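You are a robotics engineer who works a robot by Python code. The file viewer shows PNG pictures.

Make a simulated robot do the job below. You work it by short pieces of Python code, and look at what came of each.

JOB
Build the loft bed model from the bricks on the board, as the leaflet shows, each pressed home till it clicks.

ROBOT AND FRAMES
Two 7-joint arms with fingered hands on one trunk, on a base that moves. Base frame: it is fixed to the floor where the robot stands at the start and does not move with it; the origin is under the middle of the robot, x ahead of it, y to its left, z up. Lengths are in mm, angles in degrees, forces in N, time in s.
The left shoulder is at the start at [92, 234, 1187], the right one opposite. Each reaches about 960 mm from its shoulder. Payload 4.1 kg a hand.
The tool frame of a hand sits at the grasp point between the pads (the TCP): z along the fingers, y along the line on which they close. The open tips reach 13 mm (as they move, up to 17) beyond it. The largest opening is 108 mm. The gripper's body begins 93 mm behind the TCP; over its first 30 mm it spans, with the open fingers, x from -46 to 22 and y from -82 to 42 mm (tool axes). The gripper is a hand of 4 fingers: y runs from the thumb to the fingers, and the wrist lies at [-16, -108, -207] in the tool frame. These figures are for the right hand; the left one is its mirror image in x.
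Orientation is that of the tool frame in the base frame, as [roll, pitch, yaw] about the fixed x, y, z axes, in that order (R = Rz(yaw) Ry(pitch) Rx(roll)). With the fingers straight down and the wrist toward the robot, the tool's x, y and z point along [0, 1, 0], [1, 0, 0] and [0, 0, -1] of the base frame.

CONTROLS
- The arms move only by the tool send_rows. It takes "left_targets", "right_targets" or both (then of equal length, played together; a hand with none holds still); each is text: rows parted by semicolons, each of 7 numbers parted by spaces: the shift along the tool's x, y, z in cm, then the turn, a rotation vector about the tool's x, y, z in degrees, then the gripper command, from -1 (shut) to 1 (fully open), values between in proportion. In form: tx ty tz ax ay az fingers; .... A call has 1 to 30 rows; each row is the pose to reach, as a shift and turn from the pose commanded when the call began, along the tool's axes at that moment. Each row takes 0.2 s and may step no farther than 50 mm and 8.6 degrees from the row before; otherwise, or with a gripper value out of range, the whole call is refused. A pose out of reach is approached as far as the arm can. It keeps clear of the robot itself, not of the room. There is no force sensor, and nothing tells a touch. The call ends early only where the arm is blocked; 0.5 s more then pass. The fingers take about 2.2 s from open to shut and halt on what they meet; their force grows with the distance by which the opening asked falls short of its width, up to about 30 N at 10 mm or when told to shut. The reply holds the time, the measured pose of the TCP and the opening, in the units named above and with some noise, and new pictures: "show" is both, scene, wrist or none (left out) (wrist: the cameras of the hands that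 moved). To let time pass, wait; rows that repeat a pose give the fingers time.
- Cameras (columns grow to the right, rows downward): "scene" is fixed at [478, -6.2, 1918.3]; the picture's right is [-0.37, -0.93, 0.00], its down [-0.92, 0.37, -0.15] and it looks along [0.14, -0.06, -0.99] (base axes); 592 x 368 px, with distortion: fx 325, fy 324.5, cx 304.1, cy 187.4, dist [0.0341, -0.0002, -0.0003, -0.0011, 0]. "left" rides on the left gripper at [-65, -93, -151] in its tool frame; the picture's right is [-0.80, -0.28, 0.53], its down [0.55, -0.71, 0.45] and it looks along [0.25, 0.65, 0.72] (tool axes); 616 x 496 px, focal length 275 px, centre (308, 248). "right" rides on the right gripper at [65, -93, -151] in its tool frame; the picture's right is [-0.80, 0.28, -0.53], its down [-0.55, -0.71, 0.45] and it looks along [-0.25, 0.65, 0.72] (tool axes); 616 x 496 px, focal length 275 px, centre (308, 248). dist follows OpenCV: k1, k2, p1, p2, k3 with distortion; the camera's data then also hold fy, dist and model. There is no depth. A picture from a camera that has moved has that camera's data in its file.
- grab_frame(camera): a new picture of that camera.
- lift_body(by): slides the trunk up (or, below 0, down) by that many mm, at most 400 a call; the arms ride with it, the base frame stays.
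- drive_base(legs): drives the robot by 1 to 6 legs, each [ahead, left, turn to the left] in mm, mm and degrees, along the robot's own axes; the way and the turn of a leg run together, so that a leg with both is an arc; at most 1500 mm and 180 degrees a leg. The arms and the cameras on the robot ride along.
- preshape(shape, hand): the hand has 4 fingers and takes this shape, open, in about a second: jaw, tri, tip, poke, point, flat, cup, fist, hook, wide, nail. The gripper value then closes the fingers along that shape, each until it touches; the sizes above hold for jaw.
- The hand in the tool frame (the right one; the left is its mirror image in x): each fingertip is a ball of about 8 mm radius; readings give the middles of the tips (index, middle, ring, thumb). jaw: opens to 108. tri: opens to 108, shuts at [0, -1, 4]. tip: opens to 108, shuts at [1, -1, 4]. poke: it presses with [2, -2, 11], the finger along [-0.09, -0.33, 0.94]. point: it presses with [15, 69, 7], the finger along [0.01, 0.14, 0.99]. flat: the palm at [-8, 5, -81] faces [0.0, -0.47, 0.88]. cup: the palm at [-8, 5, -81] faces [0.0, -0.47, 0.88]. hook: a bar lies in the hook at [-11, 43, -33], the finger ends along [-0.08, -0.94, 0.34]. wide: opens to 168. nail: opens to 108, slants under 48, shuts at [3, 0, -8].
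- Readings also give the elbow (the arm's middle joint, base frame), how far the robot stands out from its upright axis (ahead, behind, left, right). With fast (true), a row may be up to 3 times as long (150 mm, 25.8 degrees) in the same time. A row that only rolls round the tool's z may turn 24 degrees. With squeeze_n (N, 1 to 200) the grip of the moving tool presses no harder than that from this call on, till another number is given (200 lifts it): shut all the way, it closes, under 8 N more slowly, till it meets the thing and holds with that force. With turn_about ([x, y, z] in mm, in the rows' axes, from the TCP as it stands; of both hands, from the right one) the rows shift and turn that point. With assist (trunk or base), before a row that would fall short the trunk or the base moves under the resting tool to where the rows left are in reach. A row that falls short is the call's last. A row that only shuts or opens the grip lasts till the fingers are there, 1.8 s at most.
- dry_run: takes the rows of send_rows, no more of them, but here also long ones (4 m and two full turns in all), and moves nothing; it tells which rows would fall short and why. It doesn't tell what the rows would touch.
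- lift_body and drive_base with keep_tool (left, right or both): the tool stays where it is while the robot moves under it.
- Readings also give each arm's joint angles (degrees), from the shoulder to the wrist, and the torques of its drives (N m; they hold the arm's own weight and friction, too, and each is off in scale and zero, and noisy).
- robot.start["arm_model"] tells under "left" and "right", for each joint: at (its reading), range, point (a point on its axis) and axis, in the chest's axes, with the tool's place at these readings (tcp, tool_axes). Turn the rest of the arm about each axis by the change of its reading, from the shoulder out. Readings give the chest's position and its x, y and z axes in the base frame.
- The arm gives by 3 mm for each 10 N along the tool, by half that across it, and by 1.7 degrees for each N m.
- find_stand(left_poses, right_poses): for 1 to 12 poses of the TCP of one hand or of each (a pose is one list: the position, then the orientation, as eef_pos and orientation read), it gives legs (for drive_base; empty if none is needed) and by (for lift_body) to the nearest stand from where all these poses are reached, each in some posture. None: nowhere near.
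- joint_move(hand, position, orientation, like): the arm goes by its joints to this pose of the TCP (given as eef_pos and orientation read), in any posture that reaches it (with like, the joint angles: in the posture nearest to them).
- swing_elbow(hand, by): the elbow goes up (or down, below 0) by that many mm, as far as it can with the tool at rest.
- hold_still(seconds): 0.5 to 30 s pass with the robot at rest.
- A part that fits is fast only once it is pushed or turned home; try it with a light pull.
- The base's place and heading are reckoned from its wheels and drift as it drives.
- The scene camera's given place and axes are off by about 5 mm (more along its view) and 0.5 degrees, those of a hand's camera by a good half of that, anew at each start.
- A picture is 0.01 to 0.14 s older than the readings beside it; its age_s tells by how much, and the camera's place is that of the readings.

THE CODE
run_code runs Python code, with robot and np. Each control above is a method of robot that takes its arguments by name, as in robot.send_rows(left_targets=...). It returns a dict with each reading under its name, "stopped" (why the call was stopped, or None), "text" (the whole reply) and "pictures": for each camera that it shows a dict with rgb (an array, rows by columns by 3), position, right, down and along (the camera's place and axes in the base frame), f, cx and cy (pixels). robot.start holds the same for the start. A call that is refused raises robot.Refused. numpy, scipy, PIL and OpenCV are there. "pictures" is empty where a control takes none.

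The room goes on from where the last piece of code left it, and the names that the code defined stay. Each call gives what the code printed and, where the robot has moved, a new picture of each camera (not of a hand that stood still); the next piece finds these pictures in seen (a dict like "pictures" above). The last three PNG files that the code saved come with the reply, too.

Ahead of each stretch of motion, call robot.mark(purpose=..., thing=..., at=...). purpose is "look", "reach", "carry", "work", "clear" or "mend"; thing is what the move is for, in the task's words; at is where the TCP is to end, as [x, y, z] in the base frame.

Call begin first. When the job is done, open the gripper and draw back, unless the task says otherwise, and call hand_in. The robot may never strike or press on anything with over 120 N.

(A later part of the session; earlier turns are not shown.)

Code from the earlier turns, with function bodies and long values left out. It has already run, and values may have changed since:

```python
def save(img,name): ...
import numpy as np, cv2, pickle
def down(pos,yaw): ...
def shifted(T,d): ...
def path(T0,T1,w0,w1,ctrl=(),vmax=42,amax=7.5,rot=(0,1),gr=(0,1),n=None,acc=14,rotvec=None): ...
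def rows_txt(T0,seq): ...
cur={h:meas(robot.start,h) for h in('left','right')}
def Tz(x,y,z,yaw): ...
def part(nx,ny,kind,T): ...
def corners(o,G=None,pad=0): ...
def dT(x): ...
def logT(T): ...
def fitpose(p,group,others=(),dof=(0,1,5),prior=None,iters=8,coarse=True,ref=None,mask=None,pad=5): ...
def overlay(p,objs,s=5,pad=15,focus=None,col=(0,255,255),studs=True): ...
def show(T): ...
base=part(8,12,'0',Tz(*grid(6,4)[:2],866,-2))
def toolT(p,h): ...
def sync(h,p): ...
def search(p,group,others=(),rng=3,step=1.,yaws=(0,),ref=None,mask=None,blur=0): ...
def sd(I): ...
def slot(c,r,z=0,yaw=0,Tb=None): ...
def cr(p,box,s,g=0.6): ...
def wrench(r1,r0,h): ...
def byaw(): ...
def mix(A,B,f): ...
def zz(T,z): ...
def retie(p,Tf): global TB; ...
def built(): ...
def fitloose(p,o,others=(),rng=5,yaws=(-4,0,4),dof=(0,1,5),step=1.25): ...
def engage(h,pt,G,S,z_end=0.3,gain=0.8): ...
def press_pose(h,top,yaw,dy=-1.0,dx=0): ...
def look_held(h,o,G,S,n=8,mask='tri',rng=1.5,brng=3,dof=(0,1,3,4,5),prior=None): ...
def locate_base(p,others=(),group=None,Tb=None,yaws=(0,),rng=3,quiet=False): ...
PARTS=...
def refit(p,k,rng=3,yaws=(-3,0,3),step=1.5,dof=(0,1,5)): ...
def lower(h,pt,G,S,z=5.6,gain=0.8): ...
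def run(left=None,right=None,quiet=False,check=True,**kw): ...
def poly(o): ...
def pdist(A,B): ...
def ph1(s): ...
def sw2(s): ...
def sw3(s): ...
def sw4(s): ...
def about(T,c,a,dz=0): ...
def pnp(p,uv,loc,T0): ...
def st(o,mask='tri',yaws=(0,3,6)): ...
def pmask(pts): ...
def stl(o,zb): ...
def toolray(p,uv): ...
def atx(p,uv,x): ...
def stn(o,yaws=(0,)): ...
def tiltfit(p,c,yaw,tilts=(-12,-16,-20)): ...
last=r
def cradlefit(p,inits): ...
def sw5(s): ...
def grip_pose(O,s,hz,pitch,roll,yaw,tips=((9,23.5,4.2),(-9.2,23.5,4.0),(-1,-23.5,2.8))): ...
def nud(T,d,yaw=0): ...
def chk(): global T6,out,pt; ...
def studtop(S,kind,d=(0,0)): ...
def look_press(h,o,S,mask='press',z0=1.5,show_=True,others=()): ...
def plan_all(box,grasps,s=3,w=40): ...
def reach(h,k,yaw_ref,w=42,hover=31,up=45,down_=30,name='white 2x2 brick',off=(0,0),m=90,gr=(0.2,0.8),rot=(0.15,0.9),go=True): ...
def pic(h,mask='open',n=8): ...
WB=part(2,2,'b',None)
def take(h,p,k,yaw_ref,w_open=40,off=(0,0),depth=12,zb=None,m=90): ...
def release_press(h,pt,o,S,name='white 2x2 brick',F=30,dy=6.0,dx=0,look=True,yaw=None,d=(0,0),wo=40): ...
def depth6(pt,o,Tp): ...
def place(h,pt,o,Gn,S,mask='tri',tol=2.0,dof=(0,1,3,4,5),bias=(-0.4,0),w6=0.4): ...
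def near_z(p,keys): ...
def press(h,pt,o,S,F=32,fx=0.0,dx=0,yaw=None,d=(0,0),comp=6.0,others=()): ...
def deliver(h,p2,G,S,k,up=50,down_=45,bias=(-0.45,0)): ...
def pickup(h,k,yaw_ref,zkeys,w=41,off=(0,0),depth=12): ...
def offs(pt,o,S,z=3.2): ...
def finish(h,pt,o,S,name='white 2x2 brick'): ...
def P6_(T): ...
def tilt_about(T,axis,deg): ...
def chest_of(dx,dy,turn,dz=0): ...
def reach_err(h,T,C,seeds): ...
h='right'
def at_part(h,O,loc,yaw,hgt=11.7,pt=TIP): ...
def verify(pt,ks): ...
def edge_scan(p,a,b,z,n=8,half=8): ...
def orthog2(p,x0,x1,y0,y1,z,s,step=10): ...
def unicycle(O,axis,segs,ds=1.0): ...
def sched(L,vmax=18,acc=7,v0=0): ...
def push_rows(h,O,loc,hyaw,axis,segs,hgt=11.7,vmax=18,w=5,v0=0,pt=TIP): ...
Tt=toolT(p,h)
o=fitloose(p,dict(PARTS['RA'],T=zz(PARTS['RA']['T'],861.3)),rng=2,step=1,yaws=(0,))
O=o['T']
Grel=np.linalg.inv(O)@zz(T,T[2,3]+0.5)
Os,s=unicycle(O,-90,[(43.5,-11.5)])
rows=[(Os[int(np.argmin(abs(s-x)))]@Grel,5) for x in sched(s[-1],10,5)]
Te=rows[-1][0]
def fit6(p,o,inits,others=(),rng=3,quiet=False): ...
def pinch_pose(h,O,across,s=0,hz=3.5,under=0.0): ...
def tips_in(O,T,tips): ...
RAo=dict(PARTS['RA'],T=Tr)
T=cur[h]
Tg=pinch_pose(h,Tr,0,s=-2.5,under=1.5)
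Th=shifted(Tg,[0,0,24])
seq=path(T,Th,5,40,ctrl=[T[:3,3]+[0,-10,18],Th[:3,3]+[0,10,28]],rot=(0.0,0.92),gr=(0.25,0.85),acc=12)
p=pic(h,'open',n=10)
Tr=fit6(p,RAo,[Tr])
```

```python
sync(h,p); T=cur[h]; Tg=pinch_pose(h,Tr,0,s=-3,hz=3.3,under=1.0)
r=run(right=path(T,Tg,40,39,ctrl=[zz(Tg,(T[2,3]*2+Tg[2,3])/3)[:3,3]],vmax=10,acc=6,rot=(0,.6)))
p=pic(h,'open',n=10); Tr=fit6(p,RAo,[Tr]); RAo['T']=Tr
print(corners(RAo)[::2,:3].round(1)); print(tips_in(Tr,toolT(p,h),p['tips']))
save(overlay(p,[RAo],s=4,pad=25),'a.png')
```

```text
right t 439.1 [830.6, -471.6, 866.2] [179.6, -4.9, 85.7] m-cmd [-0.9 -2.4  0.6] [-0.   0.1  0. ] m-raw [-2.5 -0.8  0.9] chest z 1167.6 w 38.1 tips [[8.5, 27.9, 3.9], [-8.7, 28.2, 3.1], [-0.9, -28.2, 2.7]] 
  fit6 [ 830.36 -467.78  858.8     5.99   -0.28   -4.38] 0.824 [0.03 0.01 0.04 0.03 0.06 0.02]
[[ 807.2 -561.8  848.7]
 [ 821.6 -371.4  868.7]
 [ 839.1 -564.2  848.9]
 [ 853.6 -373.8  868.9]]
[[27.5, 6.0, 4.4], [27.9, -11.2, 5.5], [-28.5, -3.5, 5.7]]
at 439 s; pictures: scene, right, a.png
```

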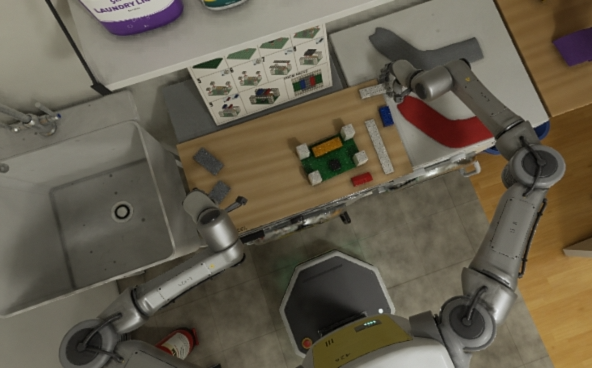

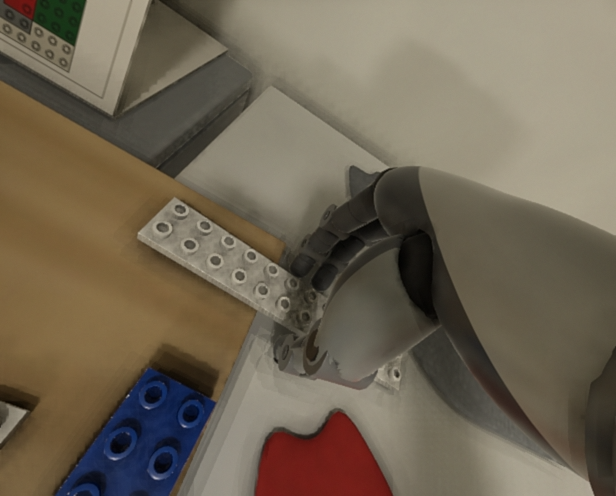

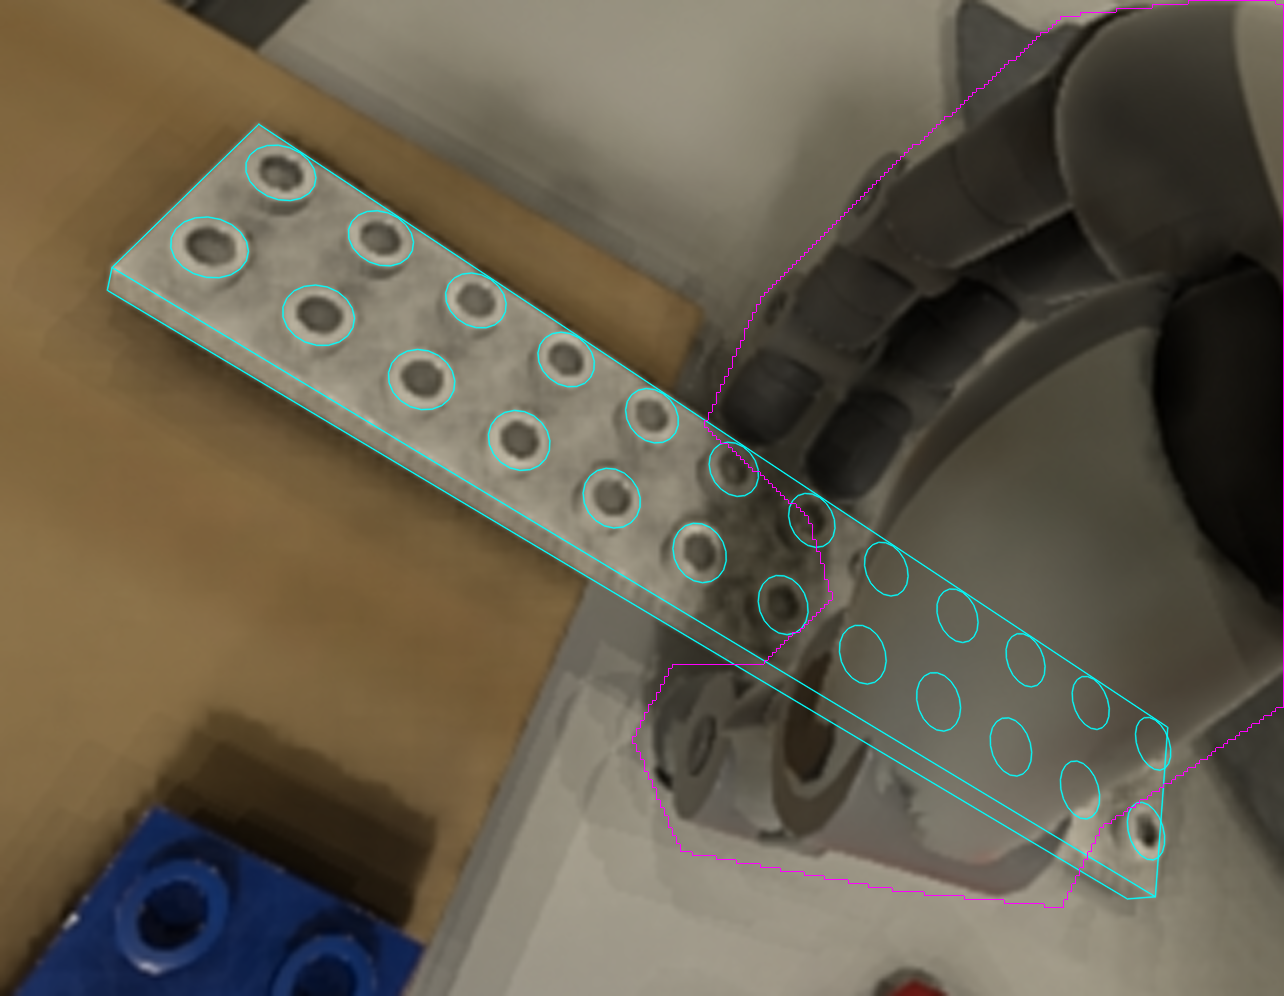

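```python
G=np.linalg.inv(toolT(p,h))@Tr; print(show(G))
sync(h,p); T=cur[h]; dz=G[2,3]-6.5
T1=T@dT([0,-0.3,dz,0,0,0])
r=run(right=[(T1,39),(T1,18)],squeeze_n=25)
p=pic(h,'tri',n=10); Tr2=fit6(p,RAo,[Tr]); print(show(np.linalg.inv(toolT(p,h))@Tr2))
print(corners(dict(RAo,T=Tr2))[::2,:3].round(1)); print(tips_in(Tr2,toolT(p,h),p['tips']))
save(overlay(p,[dict(RAo,T=Tr2)],s=4,pad=25),'a.png')
```

```text
[   2.67    0.33    8.34 -178.93   -0.08   90.1 ]
right t 440.6 [830.4, -471.3, 863.7] [179.6, -4.9, 85.7] m-cmd [ 1.  -0.4 -1.3] [-0. -0. -0.] m-raw [-2.5 -0.7  0.2] chest z 1167.6 w 25.3 tips [[10.4, 19.7, 4.6], [-10.2, 21.4, 4.1], [-1.3, -20.9, 3.2]] 
  fit6 [ 830.34 -467.39  859.48    5.15    0.25   -3.39] 0.833 [0.03 0.01 0.04 0.03 0.06 0.02]
[   3.22   -0.15    5.16 -179.78   -0.74   89.15]
[[ 808.7 -561.9  850.9]
 [ 820.1 -371.   868.2]
 [ 840.6 -563.8  850.8]
 [ 852.  -372.9  868. ]]
[[19.9, 6.9, 0.8], [21.3, -13.7, 1.4], [-20.8, -4.2, 1.7]]
at 441 s; pictures: scene, right, a.png
```

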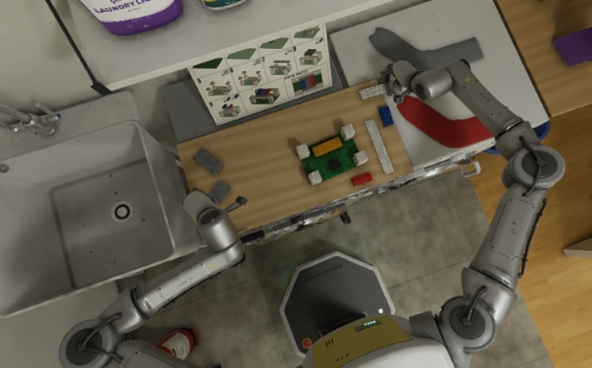

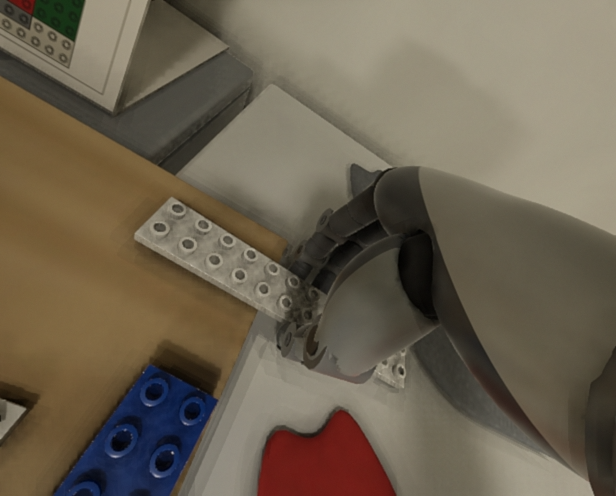

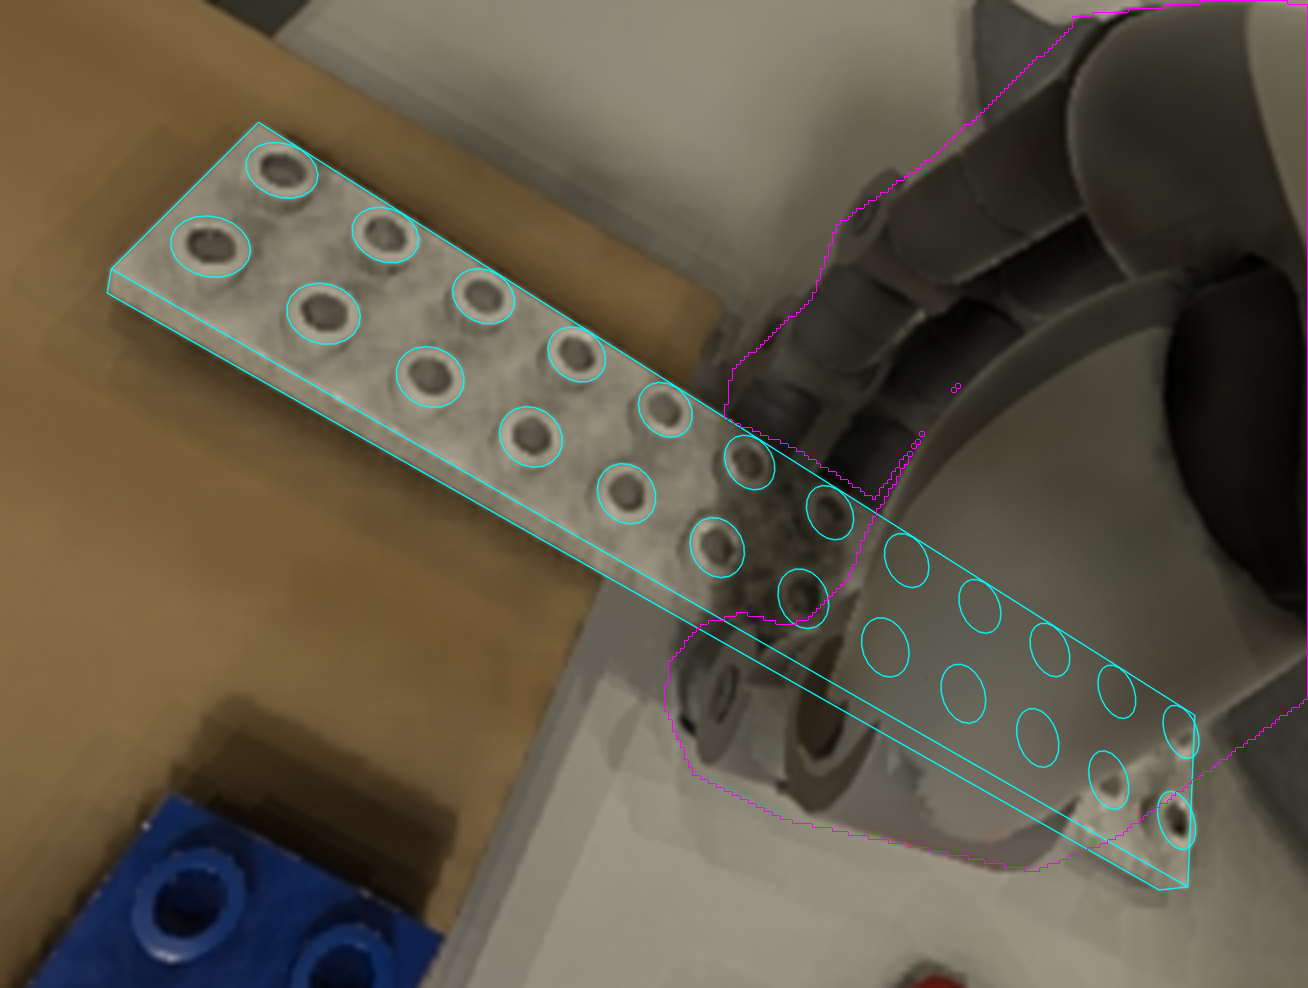

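```python
G=np.linalg.inv(toolT(p,h))@Tr2; S=(6,7,57.6,0)
robot.mark(purpose='carry',thing='white 2x12 plate',at=list((slot(*S)@np.linalg.inv(G))[:3,3]))
T=cur[h]
r=run(right=[(shifted(T,[0,0,z]),18) for z in (2,7,15,22,25)])
p=pic(h,'tri',n=10); Tr3=fit6(p,RAo,[toolT(p,h)@G]); G=np.linalg.inv(toolT(p,h))@Tr3; print(show(G))
print(corners(dict(RAo,T=Tr3))[::2,:3].round(1)); print(tips_in(Tr3,toolT(p,h),p['tips']))
save(overlay(p,[dict(RAo,T=Tr3)],s=4,pad=25),'a.png')
```

```text
right t 442.1 [830.8, -471.1, 889.7] [179.6, -4.9, 85.7] m-cmd [ 1.4 -0.2 -0.3] [-0. -0. -0.] m-raw [-2.1 -0.5  1.2] chest z 1167.6 w 25.4 tips [[9.6, 21.1, 4.2], [-9.0, 21.2, 4.6], [-1.3, -20.9, 3.2]] 
  fit6 [ 830.32 -466.75  884.9     5.04    0.52   -3.59] 0.818 [0.03 0.02 0.04 0.03 0.06 0.02]
[   3.12   -0.2     5.14 -179.9    -0.95   89.38]
[[ 808.3 -561.2  876.6]
 [ 820.4 -370.3  893.5]
 [ 840.2 -563.2  876.3]
 [ 852.4 -372.3  893.2]]
[[21.4, 6.3, 1.3], [21.3, -12.3, 0.9], [-20.8, -4.2, 1.6]]
at 442 s; pictures: scene, right, a.png
```

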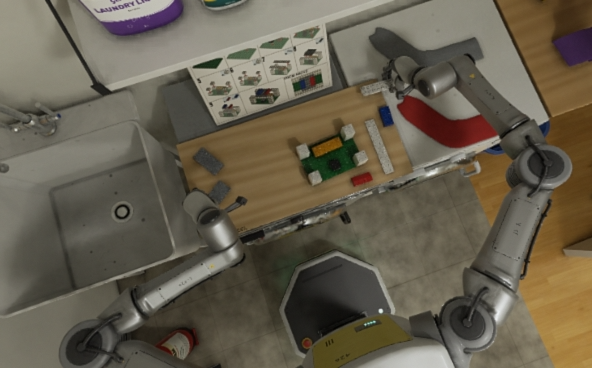

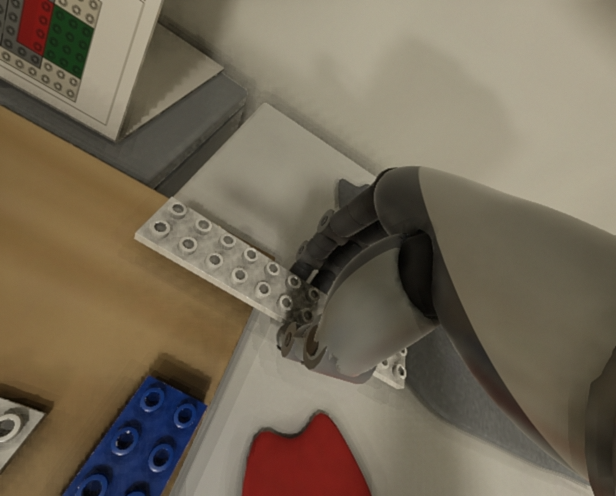

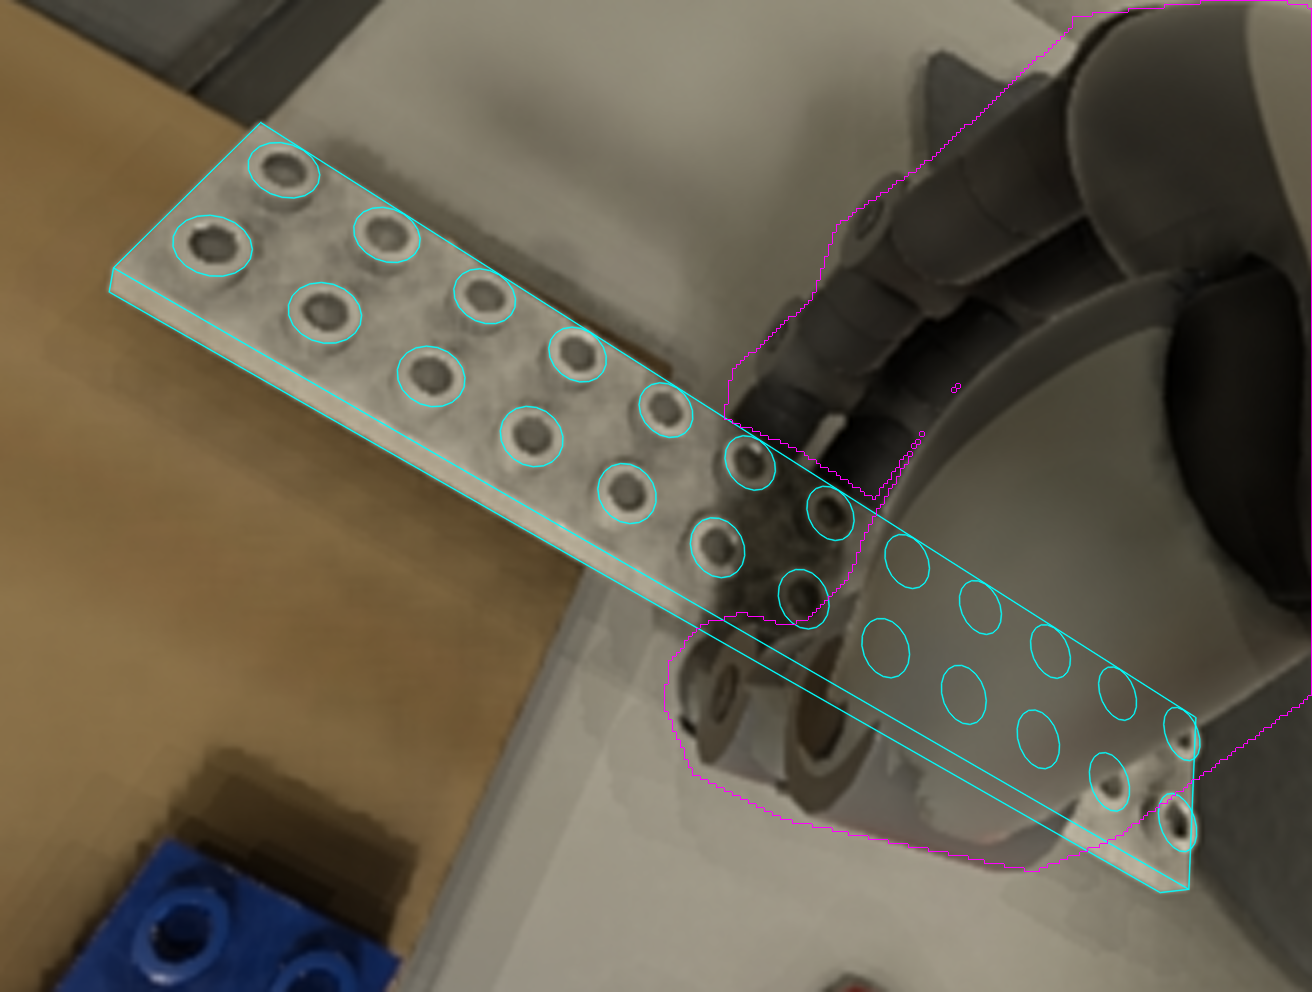

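```python
RL=part(2,12,'p',None); PARTS.pop('RA')
cur[h]=mix(cur[h],toolT(p,h),0.5); T=cur[h]; Th=slot(*S)@Tz(0,0,14,0)@np.linalg.inv(G)
seq=path(T,Th,18,18,ctrl=[T[:3,3]+[0,0,75],Th[:3,3]+[40,-120,45],Th[:3,3]+[0,0,28]],rot=(0.05,0.7),acc=10,vmax=38)
def clear_report(seq,G,o,obs):
    out=[]
    for U,w in seq:
        ob_=dict(o,T=U@G); d=min(pdist(poly(ob_),poly(b)) for b in obs); out.append((round(float(d)),round(float(corners(ob_)[:,2].min()))))
    return out
posts=[dict(WB,T=slot(c,r,38.4,0)) for c in (1,11) for r in (1,7)]
print(clear_report(seq,G,RL,posts))
r=run(right=seq)
pt,Tp,Gn=look_held(h,RL,G,S,brng=4.5,rng=2)
G6=depth6(pt,RL,Tp)
save(overlay(pt,built()+[dict(RL,T=Tp)],s=3,pad=20),'a.png')
```

```text
[(113, 881), (110, 895), (96, 914), (70, 933), (44, 947), (27, 957), (13, 963), (1, 966), (-11, 964), (-11, 959), (-4, 952), (0, 943), (0, 939)]
right t 445.9 [724.6, -195.2, 941.3] [179.2, 0.1, 91.2] m-cmd [ 1.4  0.5 -2.5] [-0.   0.2  0.1] m-raw [-1.   0.7 -0.7] chest z 1166.5 w 25.5 tips [[10.1, 19.1, 4.3], [-9.0, 21.2, 4.6], [-1.3, -20.9, 3.2]] 
base [ 675.37 -194.16  862.7     0.27    0.35    1.76] 0.798
tool [ 723.86 -194.33  941.22  178.87    0.35   91.14] tool-cmd [ 0.64  1.35 -2.53]
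part 0.86 in tool [   3.47   -0.26    5.14 -178.8    -1.12   88.59] ycue 0.13
ERR [ 0.33  1.77 11.46  0.82 -0.    0.8 ]  with old G [ 0.39  1.43 11.46 -0.26 -0.18  0.01]
  6dof in tool [   3.47   -0.33    4.98 -178.8    -0.97   88.58] 0.866 ycue 0.07
at 446 s; pictures: scene, right, a.png
```

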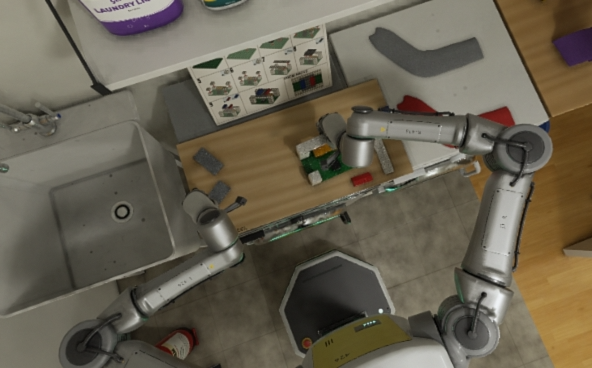

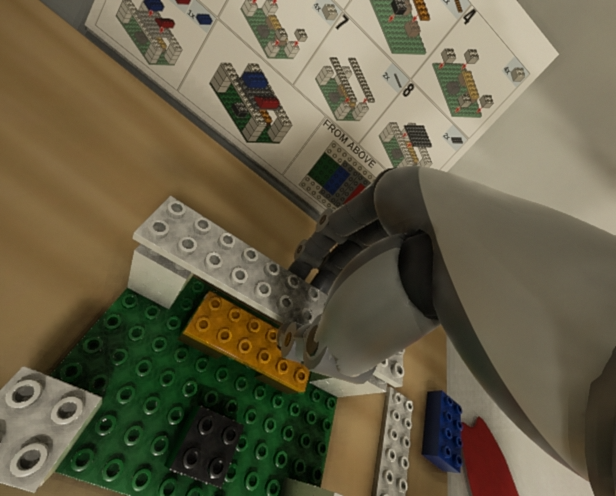

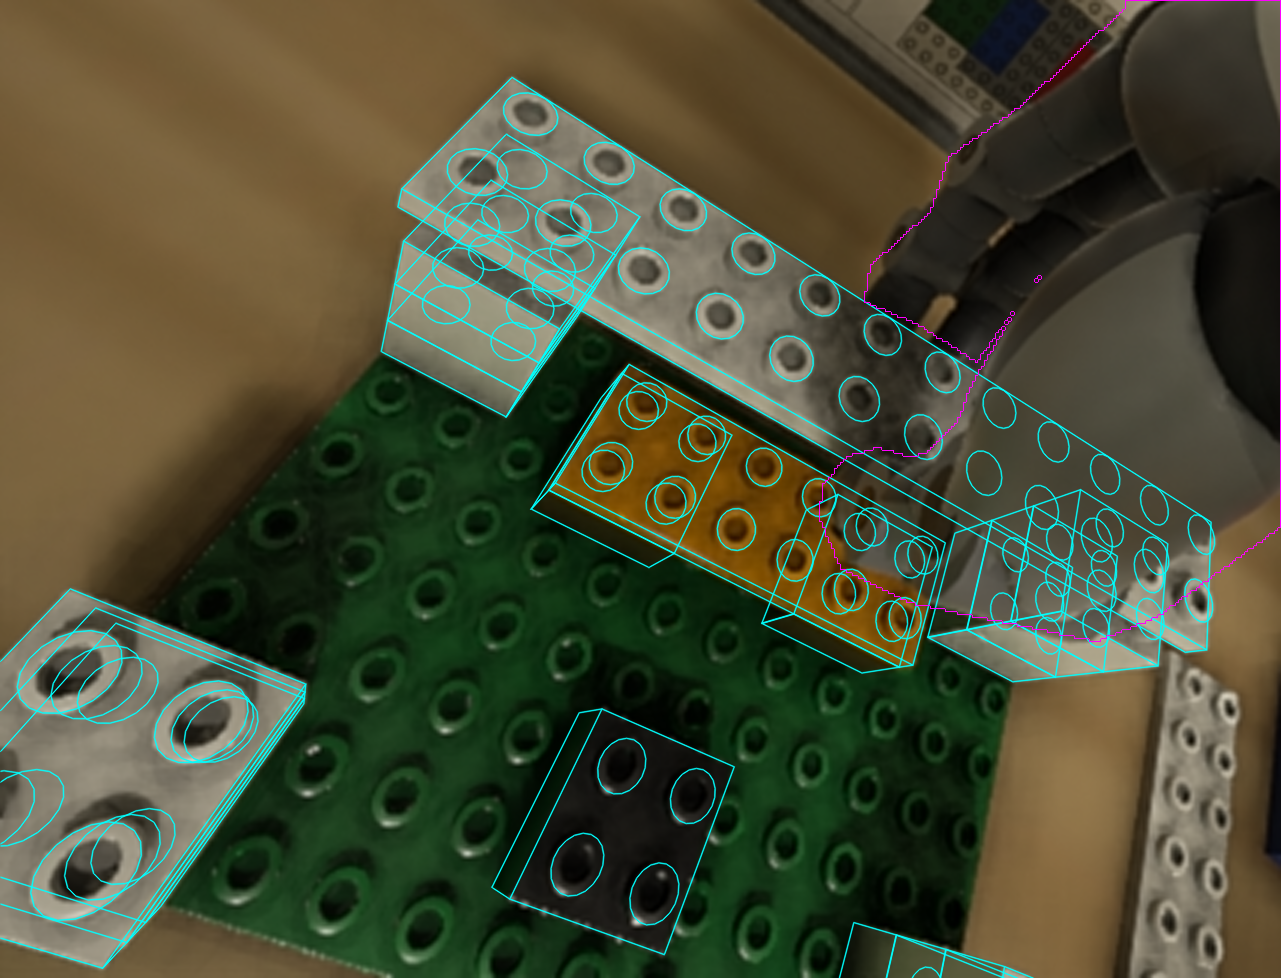

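```python
Gm=mix(Gn,G6,.5)
r=lower(h,pt,Gm,S,z=7.0,gain=0.85)
pt,Tp,Gn=look_held(h,RL,Gm,S)
G6=depth6(pt,RL,Tp); print(logT(np.linalg.inv(slot(*S))@toolT(pt,h)@G6).round(2)); print(pt['tips'][[0,1,3]].tolist())
```

```text
right t 447.0 [723.4, -195.6, 937.2] [179.2, 0.6, 90.7] m-cmd [-0.2  0.2  0.5] [0.6 0.3 0.4] m-raw [-1.9  1.7 -0.3] chest z 1166.5 w 25.2 tips [[10.1, 19.1, 4.3], [-9.0, 21.2, 4.6], [-1.3, -20.9, 3.2]] 
base [ 674.7  -193.78  862.84    0.28    0.42    1.79] 0.813
tool [ 722.61 -194.55  937.13  178.73    0.98   90.69] tool-cmd [-1.    1.24  0.39]
part 0.88 in tool [   3.44   -0.32    5.06 -179.04   -0.92   88.67] ycue 0.07
ERR [-0.28  1.09  7.4  -0.04 -0.33  0.23]  with old G [-0.26  1.11  7.4   0.19 -0.2   0.31]
  6dof in tool [   3.44   -0.36    4.97 -179.03   -0.92   88.66] 0.881 ycue 0.03
[-0.32  1.09  7.49 -0.04 -0.33  0.24]
[[10.1, 19.1, 4.3], [-9.0, 21.2, 4.6], [-1.3, -20.9, 3.2]]
at 447 s; pictures: scene, right
```

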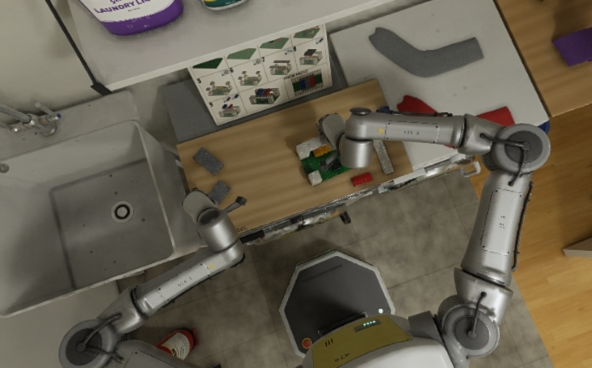

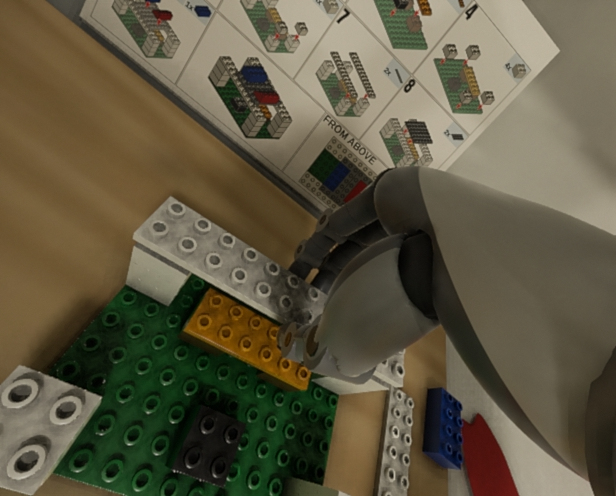

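```python
r0=last
r=engage(h,pt,mix(Gn,G6,.5),slot(*S)@Tz(-0.15,0,0,0),z_end=1.5,gain=0.9)
print(wrench(last,r0,h))
def look6(h,o,S,z0=3.3,mask='tri',c=(0,0),rng=2,others=()):
    p=pic(h,mask,n=10)
    Tf=locate_base(p,[dict(o,T=slot(*S)@Tz(c[0],c[1],z0,0))]+list(others),built()); pt=retie(p,Tf); Tt=toolT(pt,h); bg=[base]+built()+list(others)
    T0=search(pt,[dict(o,T=slot(*S)@Tz(c[0],c[1],z0,0))],bg,rng=rng,step=1)
    T,I,e=fitpose(pt,[dict(o,T=T0)],bg,dof=range(6),coarse=False,iters=15)
    print('tool',show(Tt),'| part',logT(np.linalg.inv(slot(*S))@T).round(2),round(e,3),'in tool',show(np.linalg.inv(Tt)@T))
    return pt,T
pt,Tp=look6(h,RL,S)
save(overlay(pt,[dict(RL,T=Tp)],s=4,pad=20),'a.png'); save(cr(pt,(110,180,260,320),7),'b.png')
```

```text
right t 448.3 [724.1, -196.5, 933.3] [179.0, 0.7, 90.4] m-cmd [ 1.3 -1.   2.1] [ 0.2 -0.  -0.1] m-raw [-1.3  1.8  1.7] chest z 1166.6 w 25.8 tips [[8.5, 20.8, 4.1], [-9.0, 21.2, 4.6], [-1.3, -20.9, 3.2]] 
[-0.3 -0.3 -3.9]
base [ 675.07 -194.21  862.52    0.22    0.35    1.88] 0.75
tool [ 723.23 -196.4   933.62  178.65    0.94   90.33] | part [-0.13 -0.6   4.5  -0.2  -0.68 -0.69] 0.881 in tool [   3.23   -0.39    4.47 -179.24   -0.65   89.15]
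at 448 s; pictures: scene, right, a.png, b.png
```

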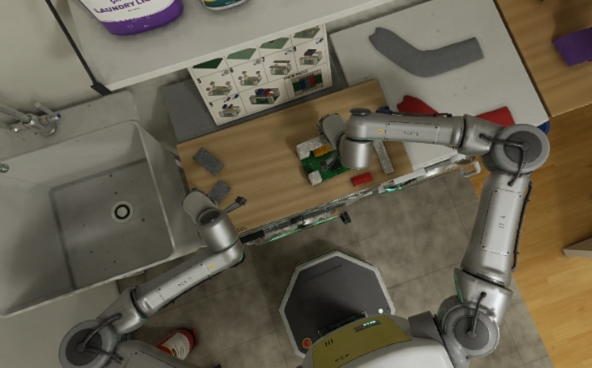

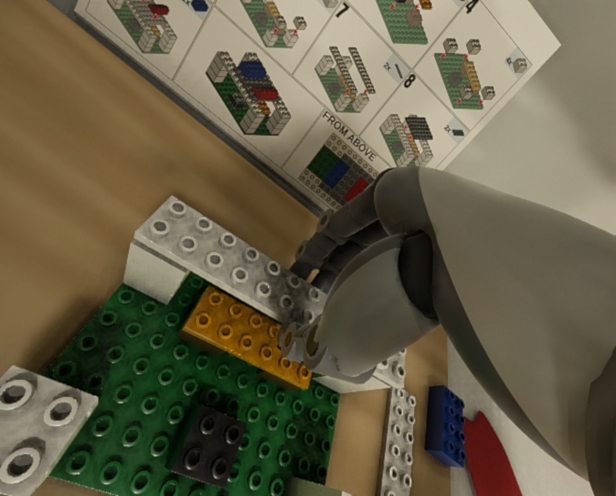

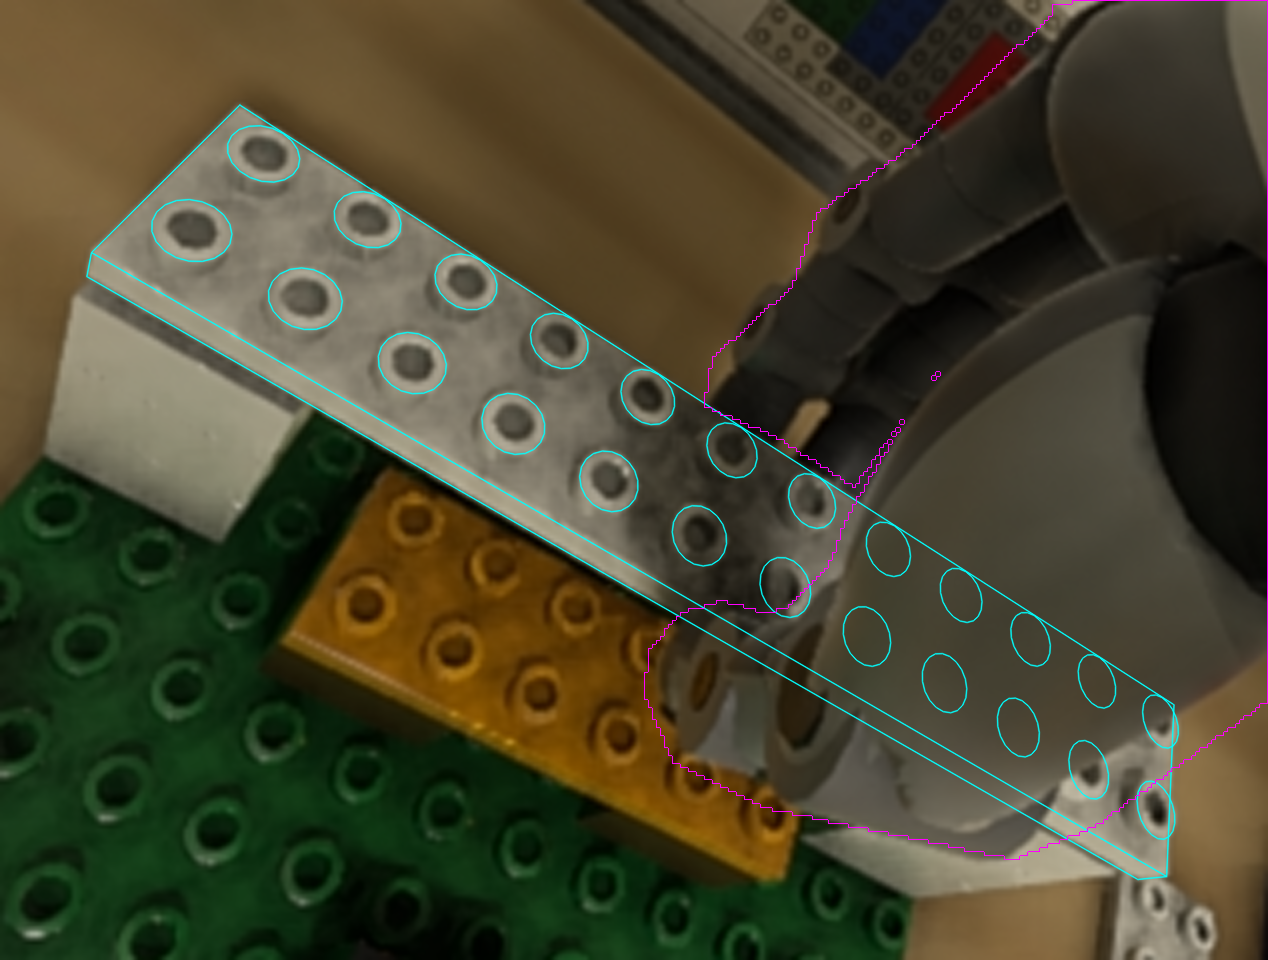

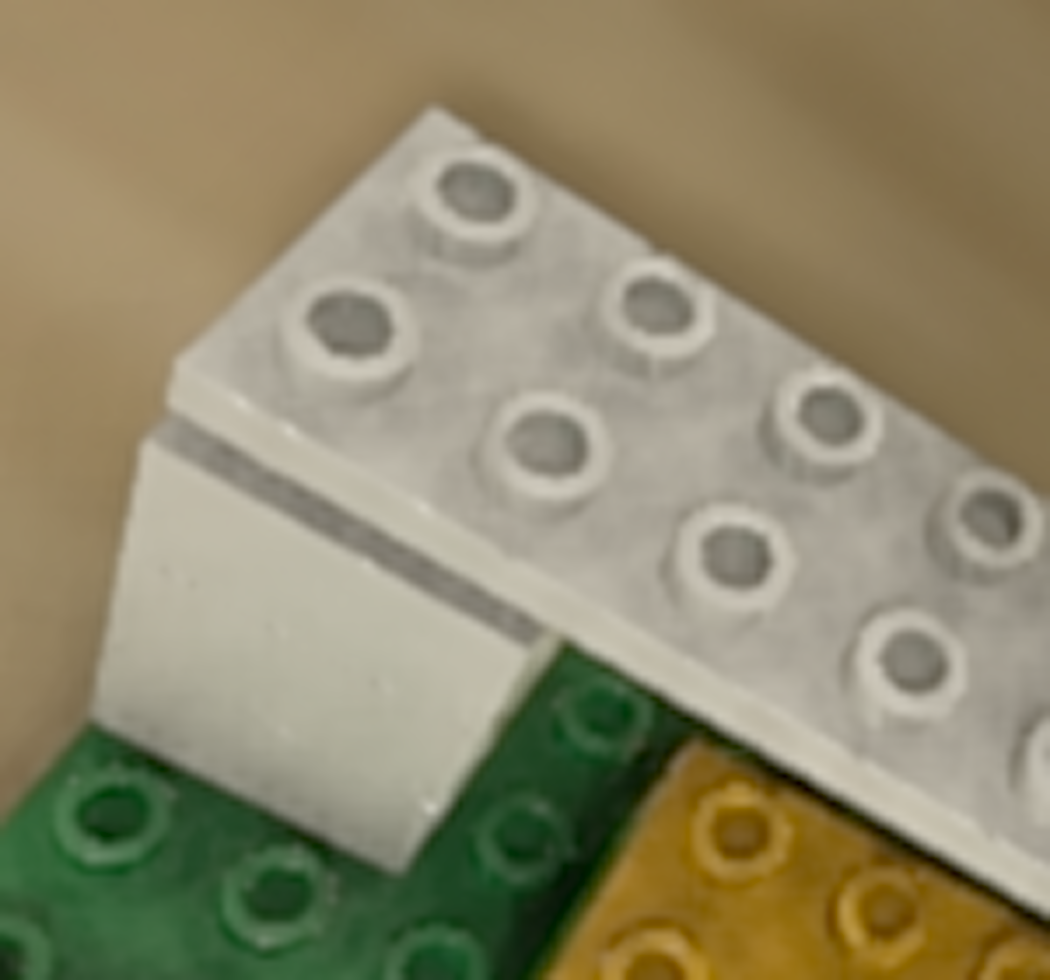

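```python
T=cur[h]
r=run(right=[(nud(T,[0,0.3,0.9],0.35),18),(nud(T,[0,0.7,0.9],0.75),18),(nud(T,[0,0.8,-0.3],0.8),18)])
print(wrench(last,r0,h))
pt,Tp=look6(h,RL,S)
save(cr(pt,(110,180,260,320),7),'b.png')
```

```text
right t 449.4 [723.6, -196.6, 933.1] [179.1, 1.1, 90.8] m-cmd [ 0.8 -1.9  2.2] [-0.2  0.1 -0.5] m-raw [-1.8  0.9  1.8] chest z 1166.5 w 25.7 tips [[8.5, 20.8, 4.1], [-9.0, 21.2, 4.6], [-1.3, -20.9, 3.2]] 
[-0.2 -0.  -5.3]
base [ 674.9  -194.17  862.52    0.3     0.38    1.82] 0.762
tool [ 722.54 -196.48  933.38  178.79    1.45   90.77] | part [-0.7  -0.72  4.44 -0.25 -1.11 -0.47] 0.866 in tool [   3.2    -0.39    4.25 -178.79   -0.08   89.45]
at 449 s; pictures: scene, b.png
```

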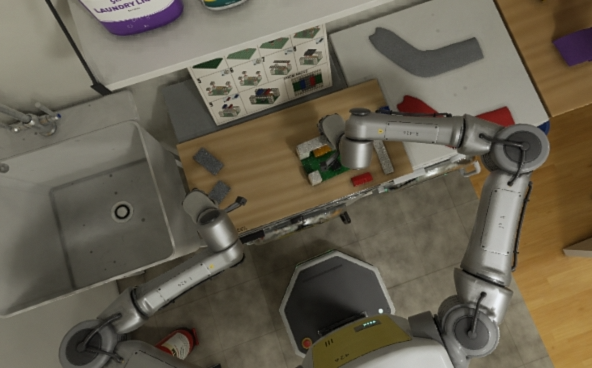

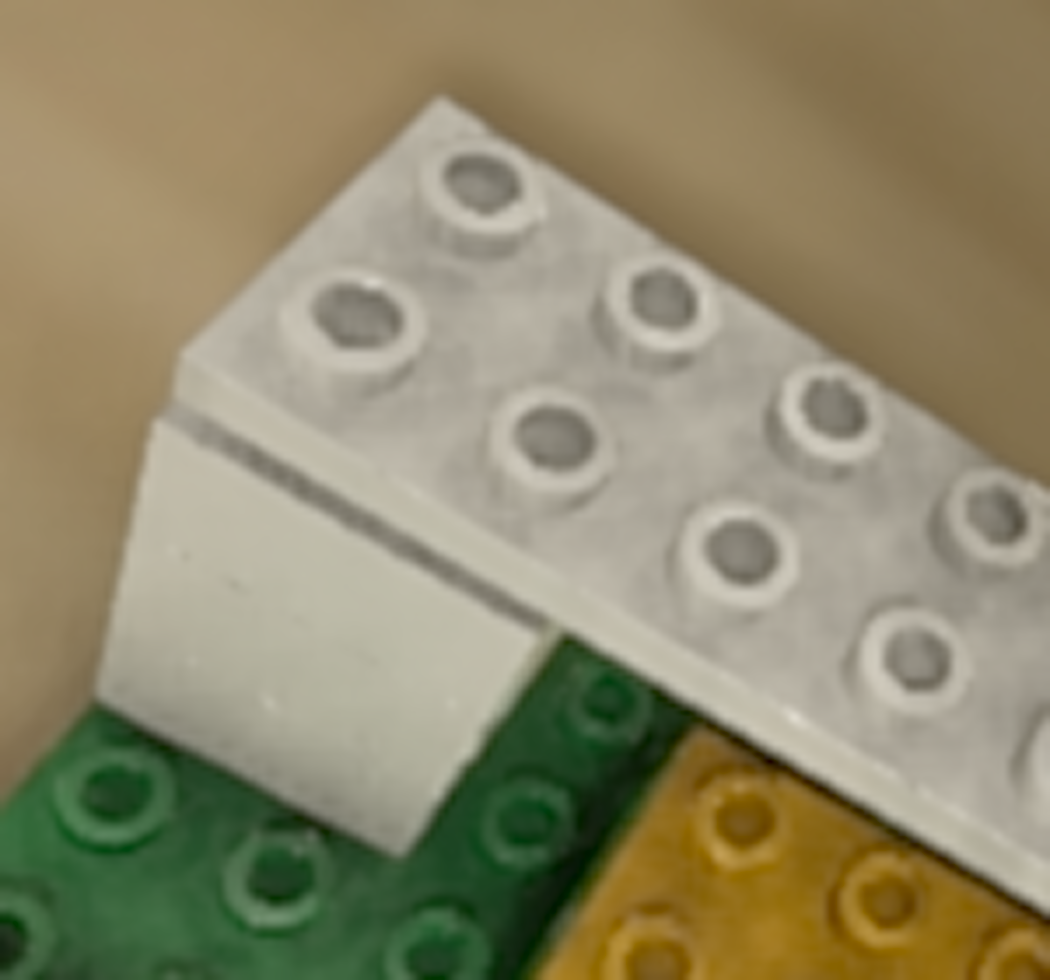

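```python
T=cur[h]
r=run(right=[(nud(T,[0.2,0,1.4],0.05),18),(nud(T,[0.5,0,2.4],0.1),18)])
print(wrench(last,r0,h))
pt,Tp=look6(h,RL,S,z0=4.2)
save(cr(pt,(110,180,260,320),7),'b.png')
```

```text
right t 450.3 [724.5, -196.7, 933.6] [179.3, 1.1, 90.8] m-cmd [ 1.2 -2.   0.3] [-0.2  0.3 -0.6] m-raw [-1.5  0.8 -0.1] chest z 1166.5 w 25.9 tips [[8.5, 20.8, 4.1], [-9.0, 21.2, 4.6], [-1.3, -20.9, 3.2]] 
[ 0.6  0.5 -1. ]
base [ 674.52 -194.06  862.14    0.3     0.34    1.84] 0.775
tool [ 723.12 -196.39  933.84  178.95    1.42   90.78] | part [ 0.16 -0.82  4.32 -0.14 -0.68 -0.37] 0.879 in tool [   3.18   -0.48    4.83 -178.71   -0.36   89.33]
at 450 s; pictures: scene, b.png
```

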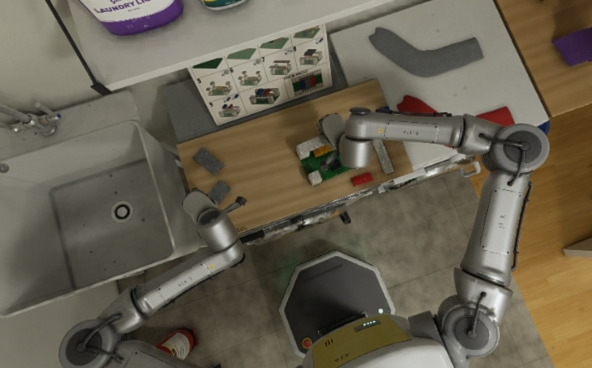

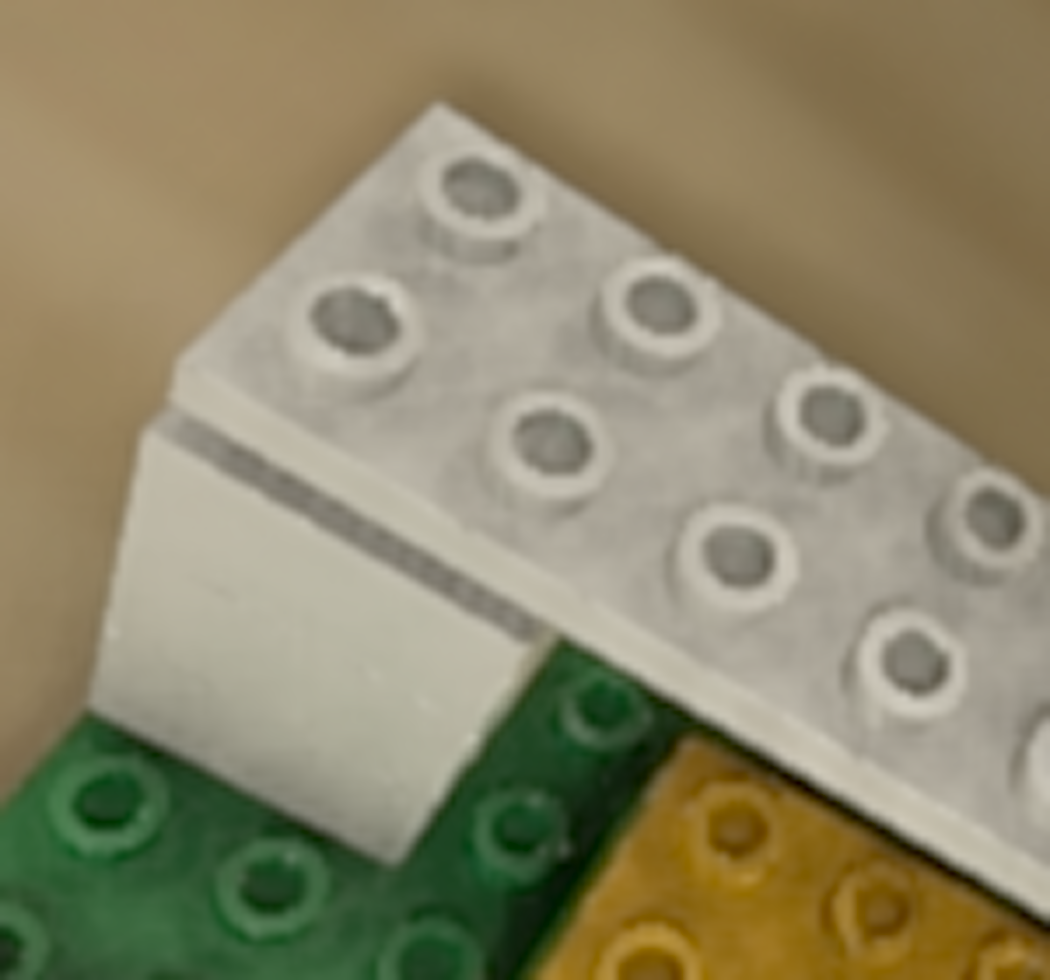

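```python
T=cur[h]
r=run(right=[(nud(T,[-0.1,0.5,0],0.2),18),(nud(T,[-0.2,0.95,-0.3],0.4),18),(nud(T,[-0.3,0.95,-1.5],0.4),18)])
print(wrench(last,r0,h))
pt,Tp=look6(h,RL,S,z0=3.8)
save(cr(pt,(110,180,260,320),7),'b.png')
```

```text
right t 451.4 [723.5, -196.0, 933.1] [179.3, 1.2, 91.3] m-cmd [ 0.5 -2.2  1.3] [-0.3  0.3 -0.5] m-raw [-2.2  0.5  0.9] chest z 1166.5 w 25.9 tips [[8.5, 20.8, 4.1], [-9.9, 21.2, 4.1], [-1.3, -20.9, 3.2]] 
[-0.4 -0.7 -2.7]
base [ 674.5  -193.94  862.32    0.22    0.38    1.98] 0.806
tool [ 722.71 -195.27  932.96  178.95    1.41   91.31] | part [-0.21  0.15  3.72 -0.17 -0.58 -0.02] 0.871 in tool [   3.25   -0.47    4.56 -178.75   -0.45   89.37]
at 451 s; pictures: scene, b.png
```

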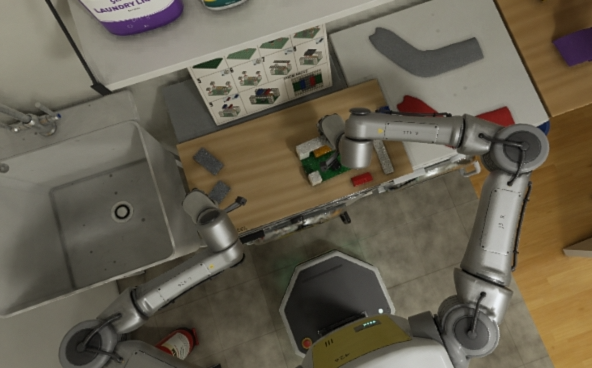

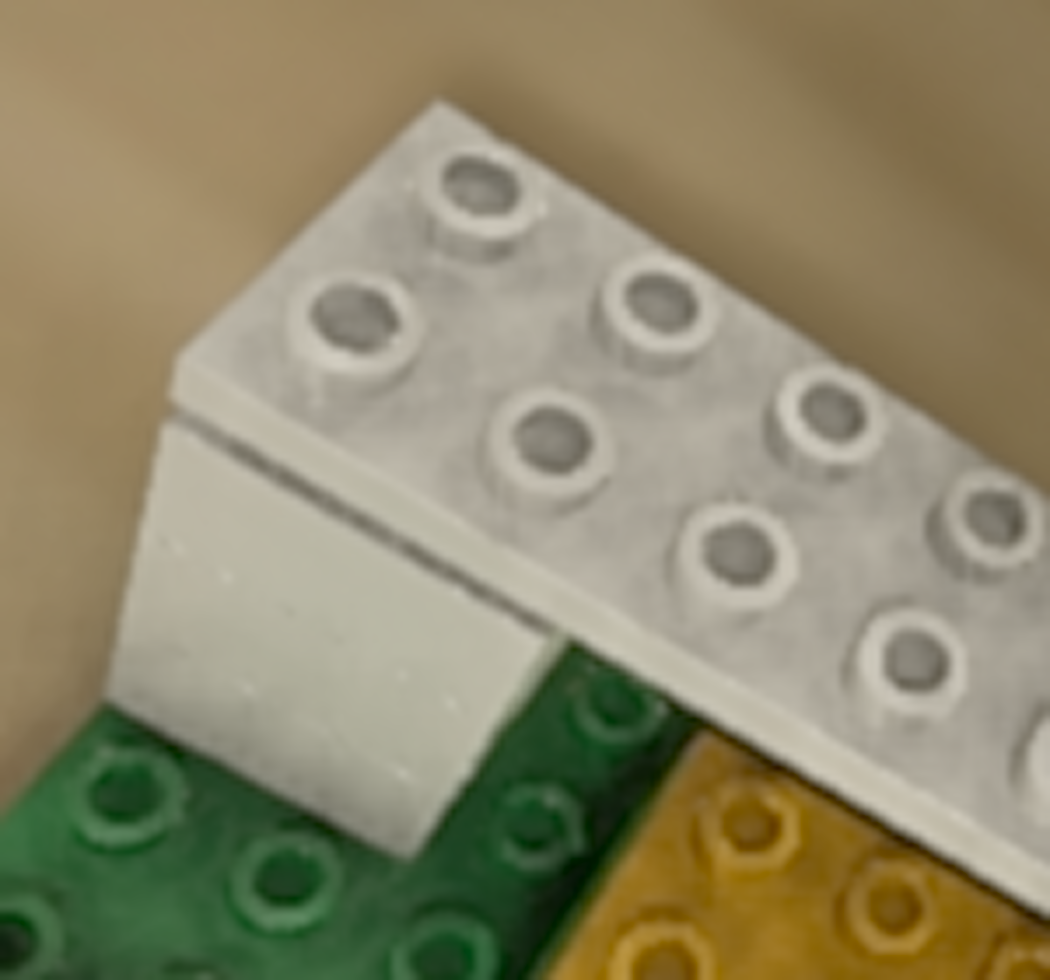

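```python
Ta=toolT(pt,h); cur[h]=shifted(Ta,[0,0,-1.0])
top=studtop(S,'p',(0,80)); Tc=press_pose(h,top+[0,0,3],byaw(),dy=9)
robot.mark(purpose='work',thing='white 2x12 plate',at=list(press_pose(h,top,byaw(),dy=9)[:3,3]))
T1=cur[h]; zc=Tc[2,3]
seq=[(T1,40),(zz(T1,Ta[2,3]+4),40),(zz(mix(T1,Tc,.08),zc-2),40),(zz(mix(T1,Tc,.3),zc+7),36),(zz(mix(T1,Tc,.62),zc+9),26),(zz(mix(T1,Tc,.88),zc+8),15),(zz(Tc,zc+6.5),5),(zz(Tc,zc+6),5)]
r=run(right=seq)
pt,Tp=look6(h,RL,S,mask='press'); print(pt['tips'][[0,1,3]].tolist())
save(overlay(pt,[dict(RL,T=Tp)],s=4,pad=20),'a.png')
```

```text
right t 454.3 [711.7, -113.4, 956.5] [-179.7, -0.6, 92.3] m-cmd [ 1.  -0.8  0.9] [0.6 0.3 0.3] m-raw [-1.8  0.8 -0.1] chest z 1166.5 w 7.8 tips [[8.8, 9.0, 2.8], [-10.3, 7.0, 2.8], [0.8, -7.6, 2.0]] 
base [ 674.02 -193.83  862.86    0.17    0.41    1.93] 0.836
tool [ 710.72 -112.87  956.09  179.9    -0.38   92.27] | part [-0.12  0.03  3.39 -0.15 -0.39  0.07] 0.862 in tool [-79.88   7.94  27.59 179.47   0.29  90.27]
[[8.8, 9.0, 2.8], [-10.3, 7.0, 2.8], [0.8, -7.6, 2.0]]
at 454 s; pictures: scene, right, a.png
```

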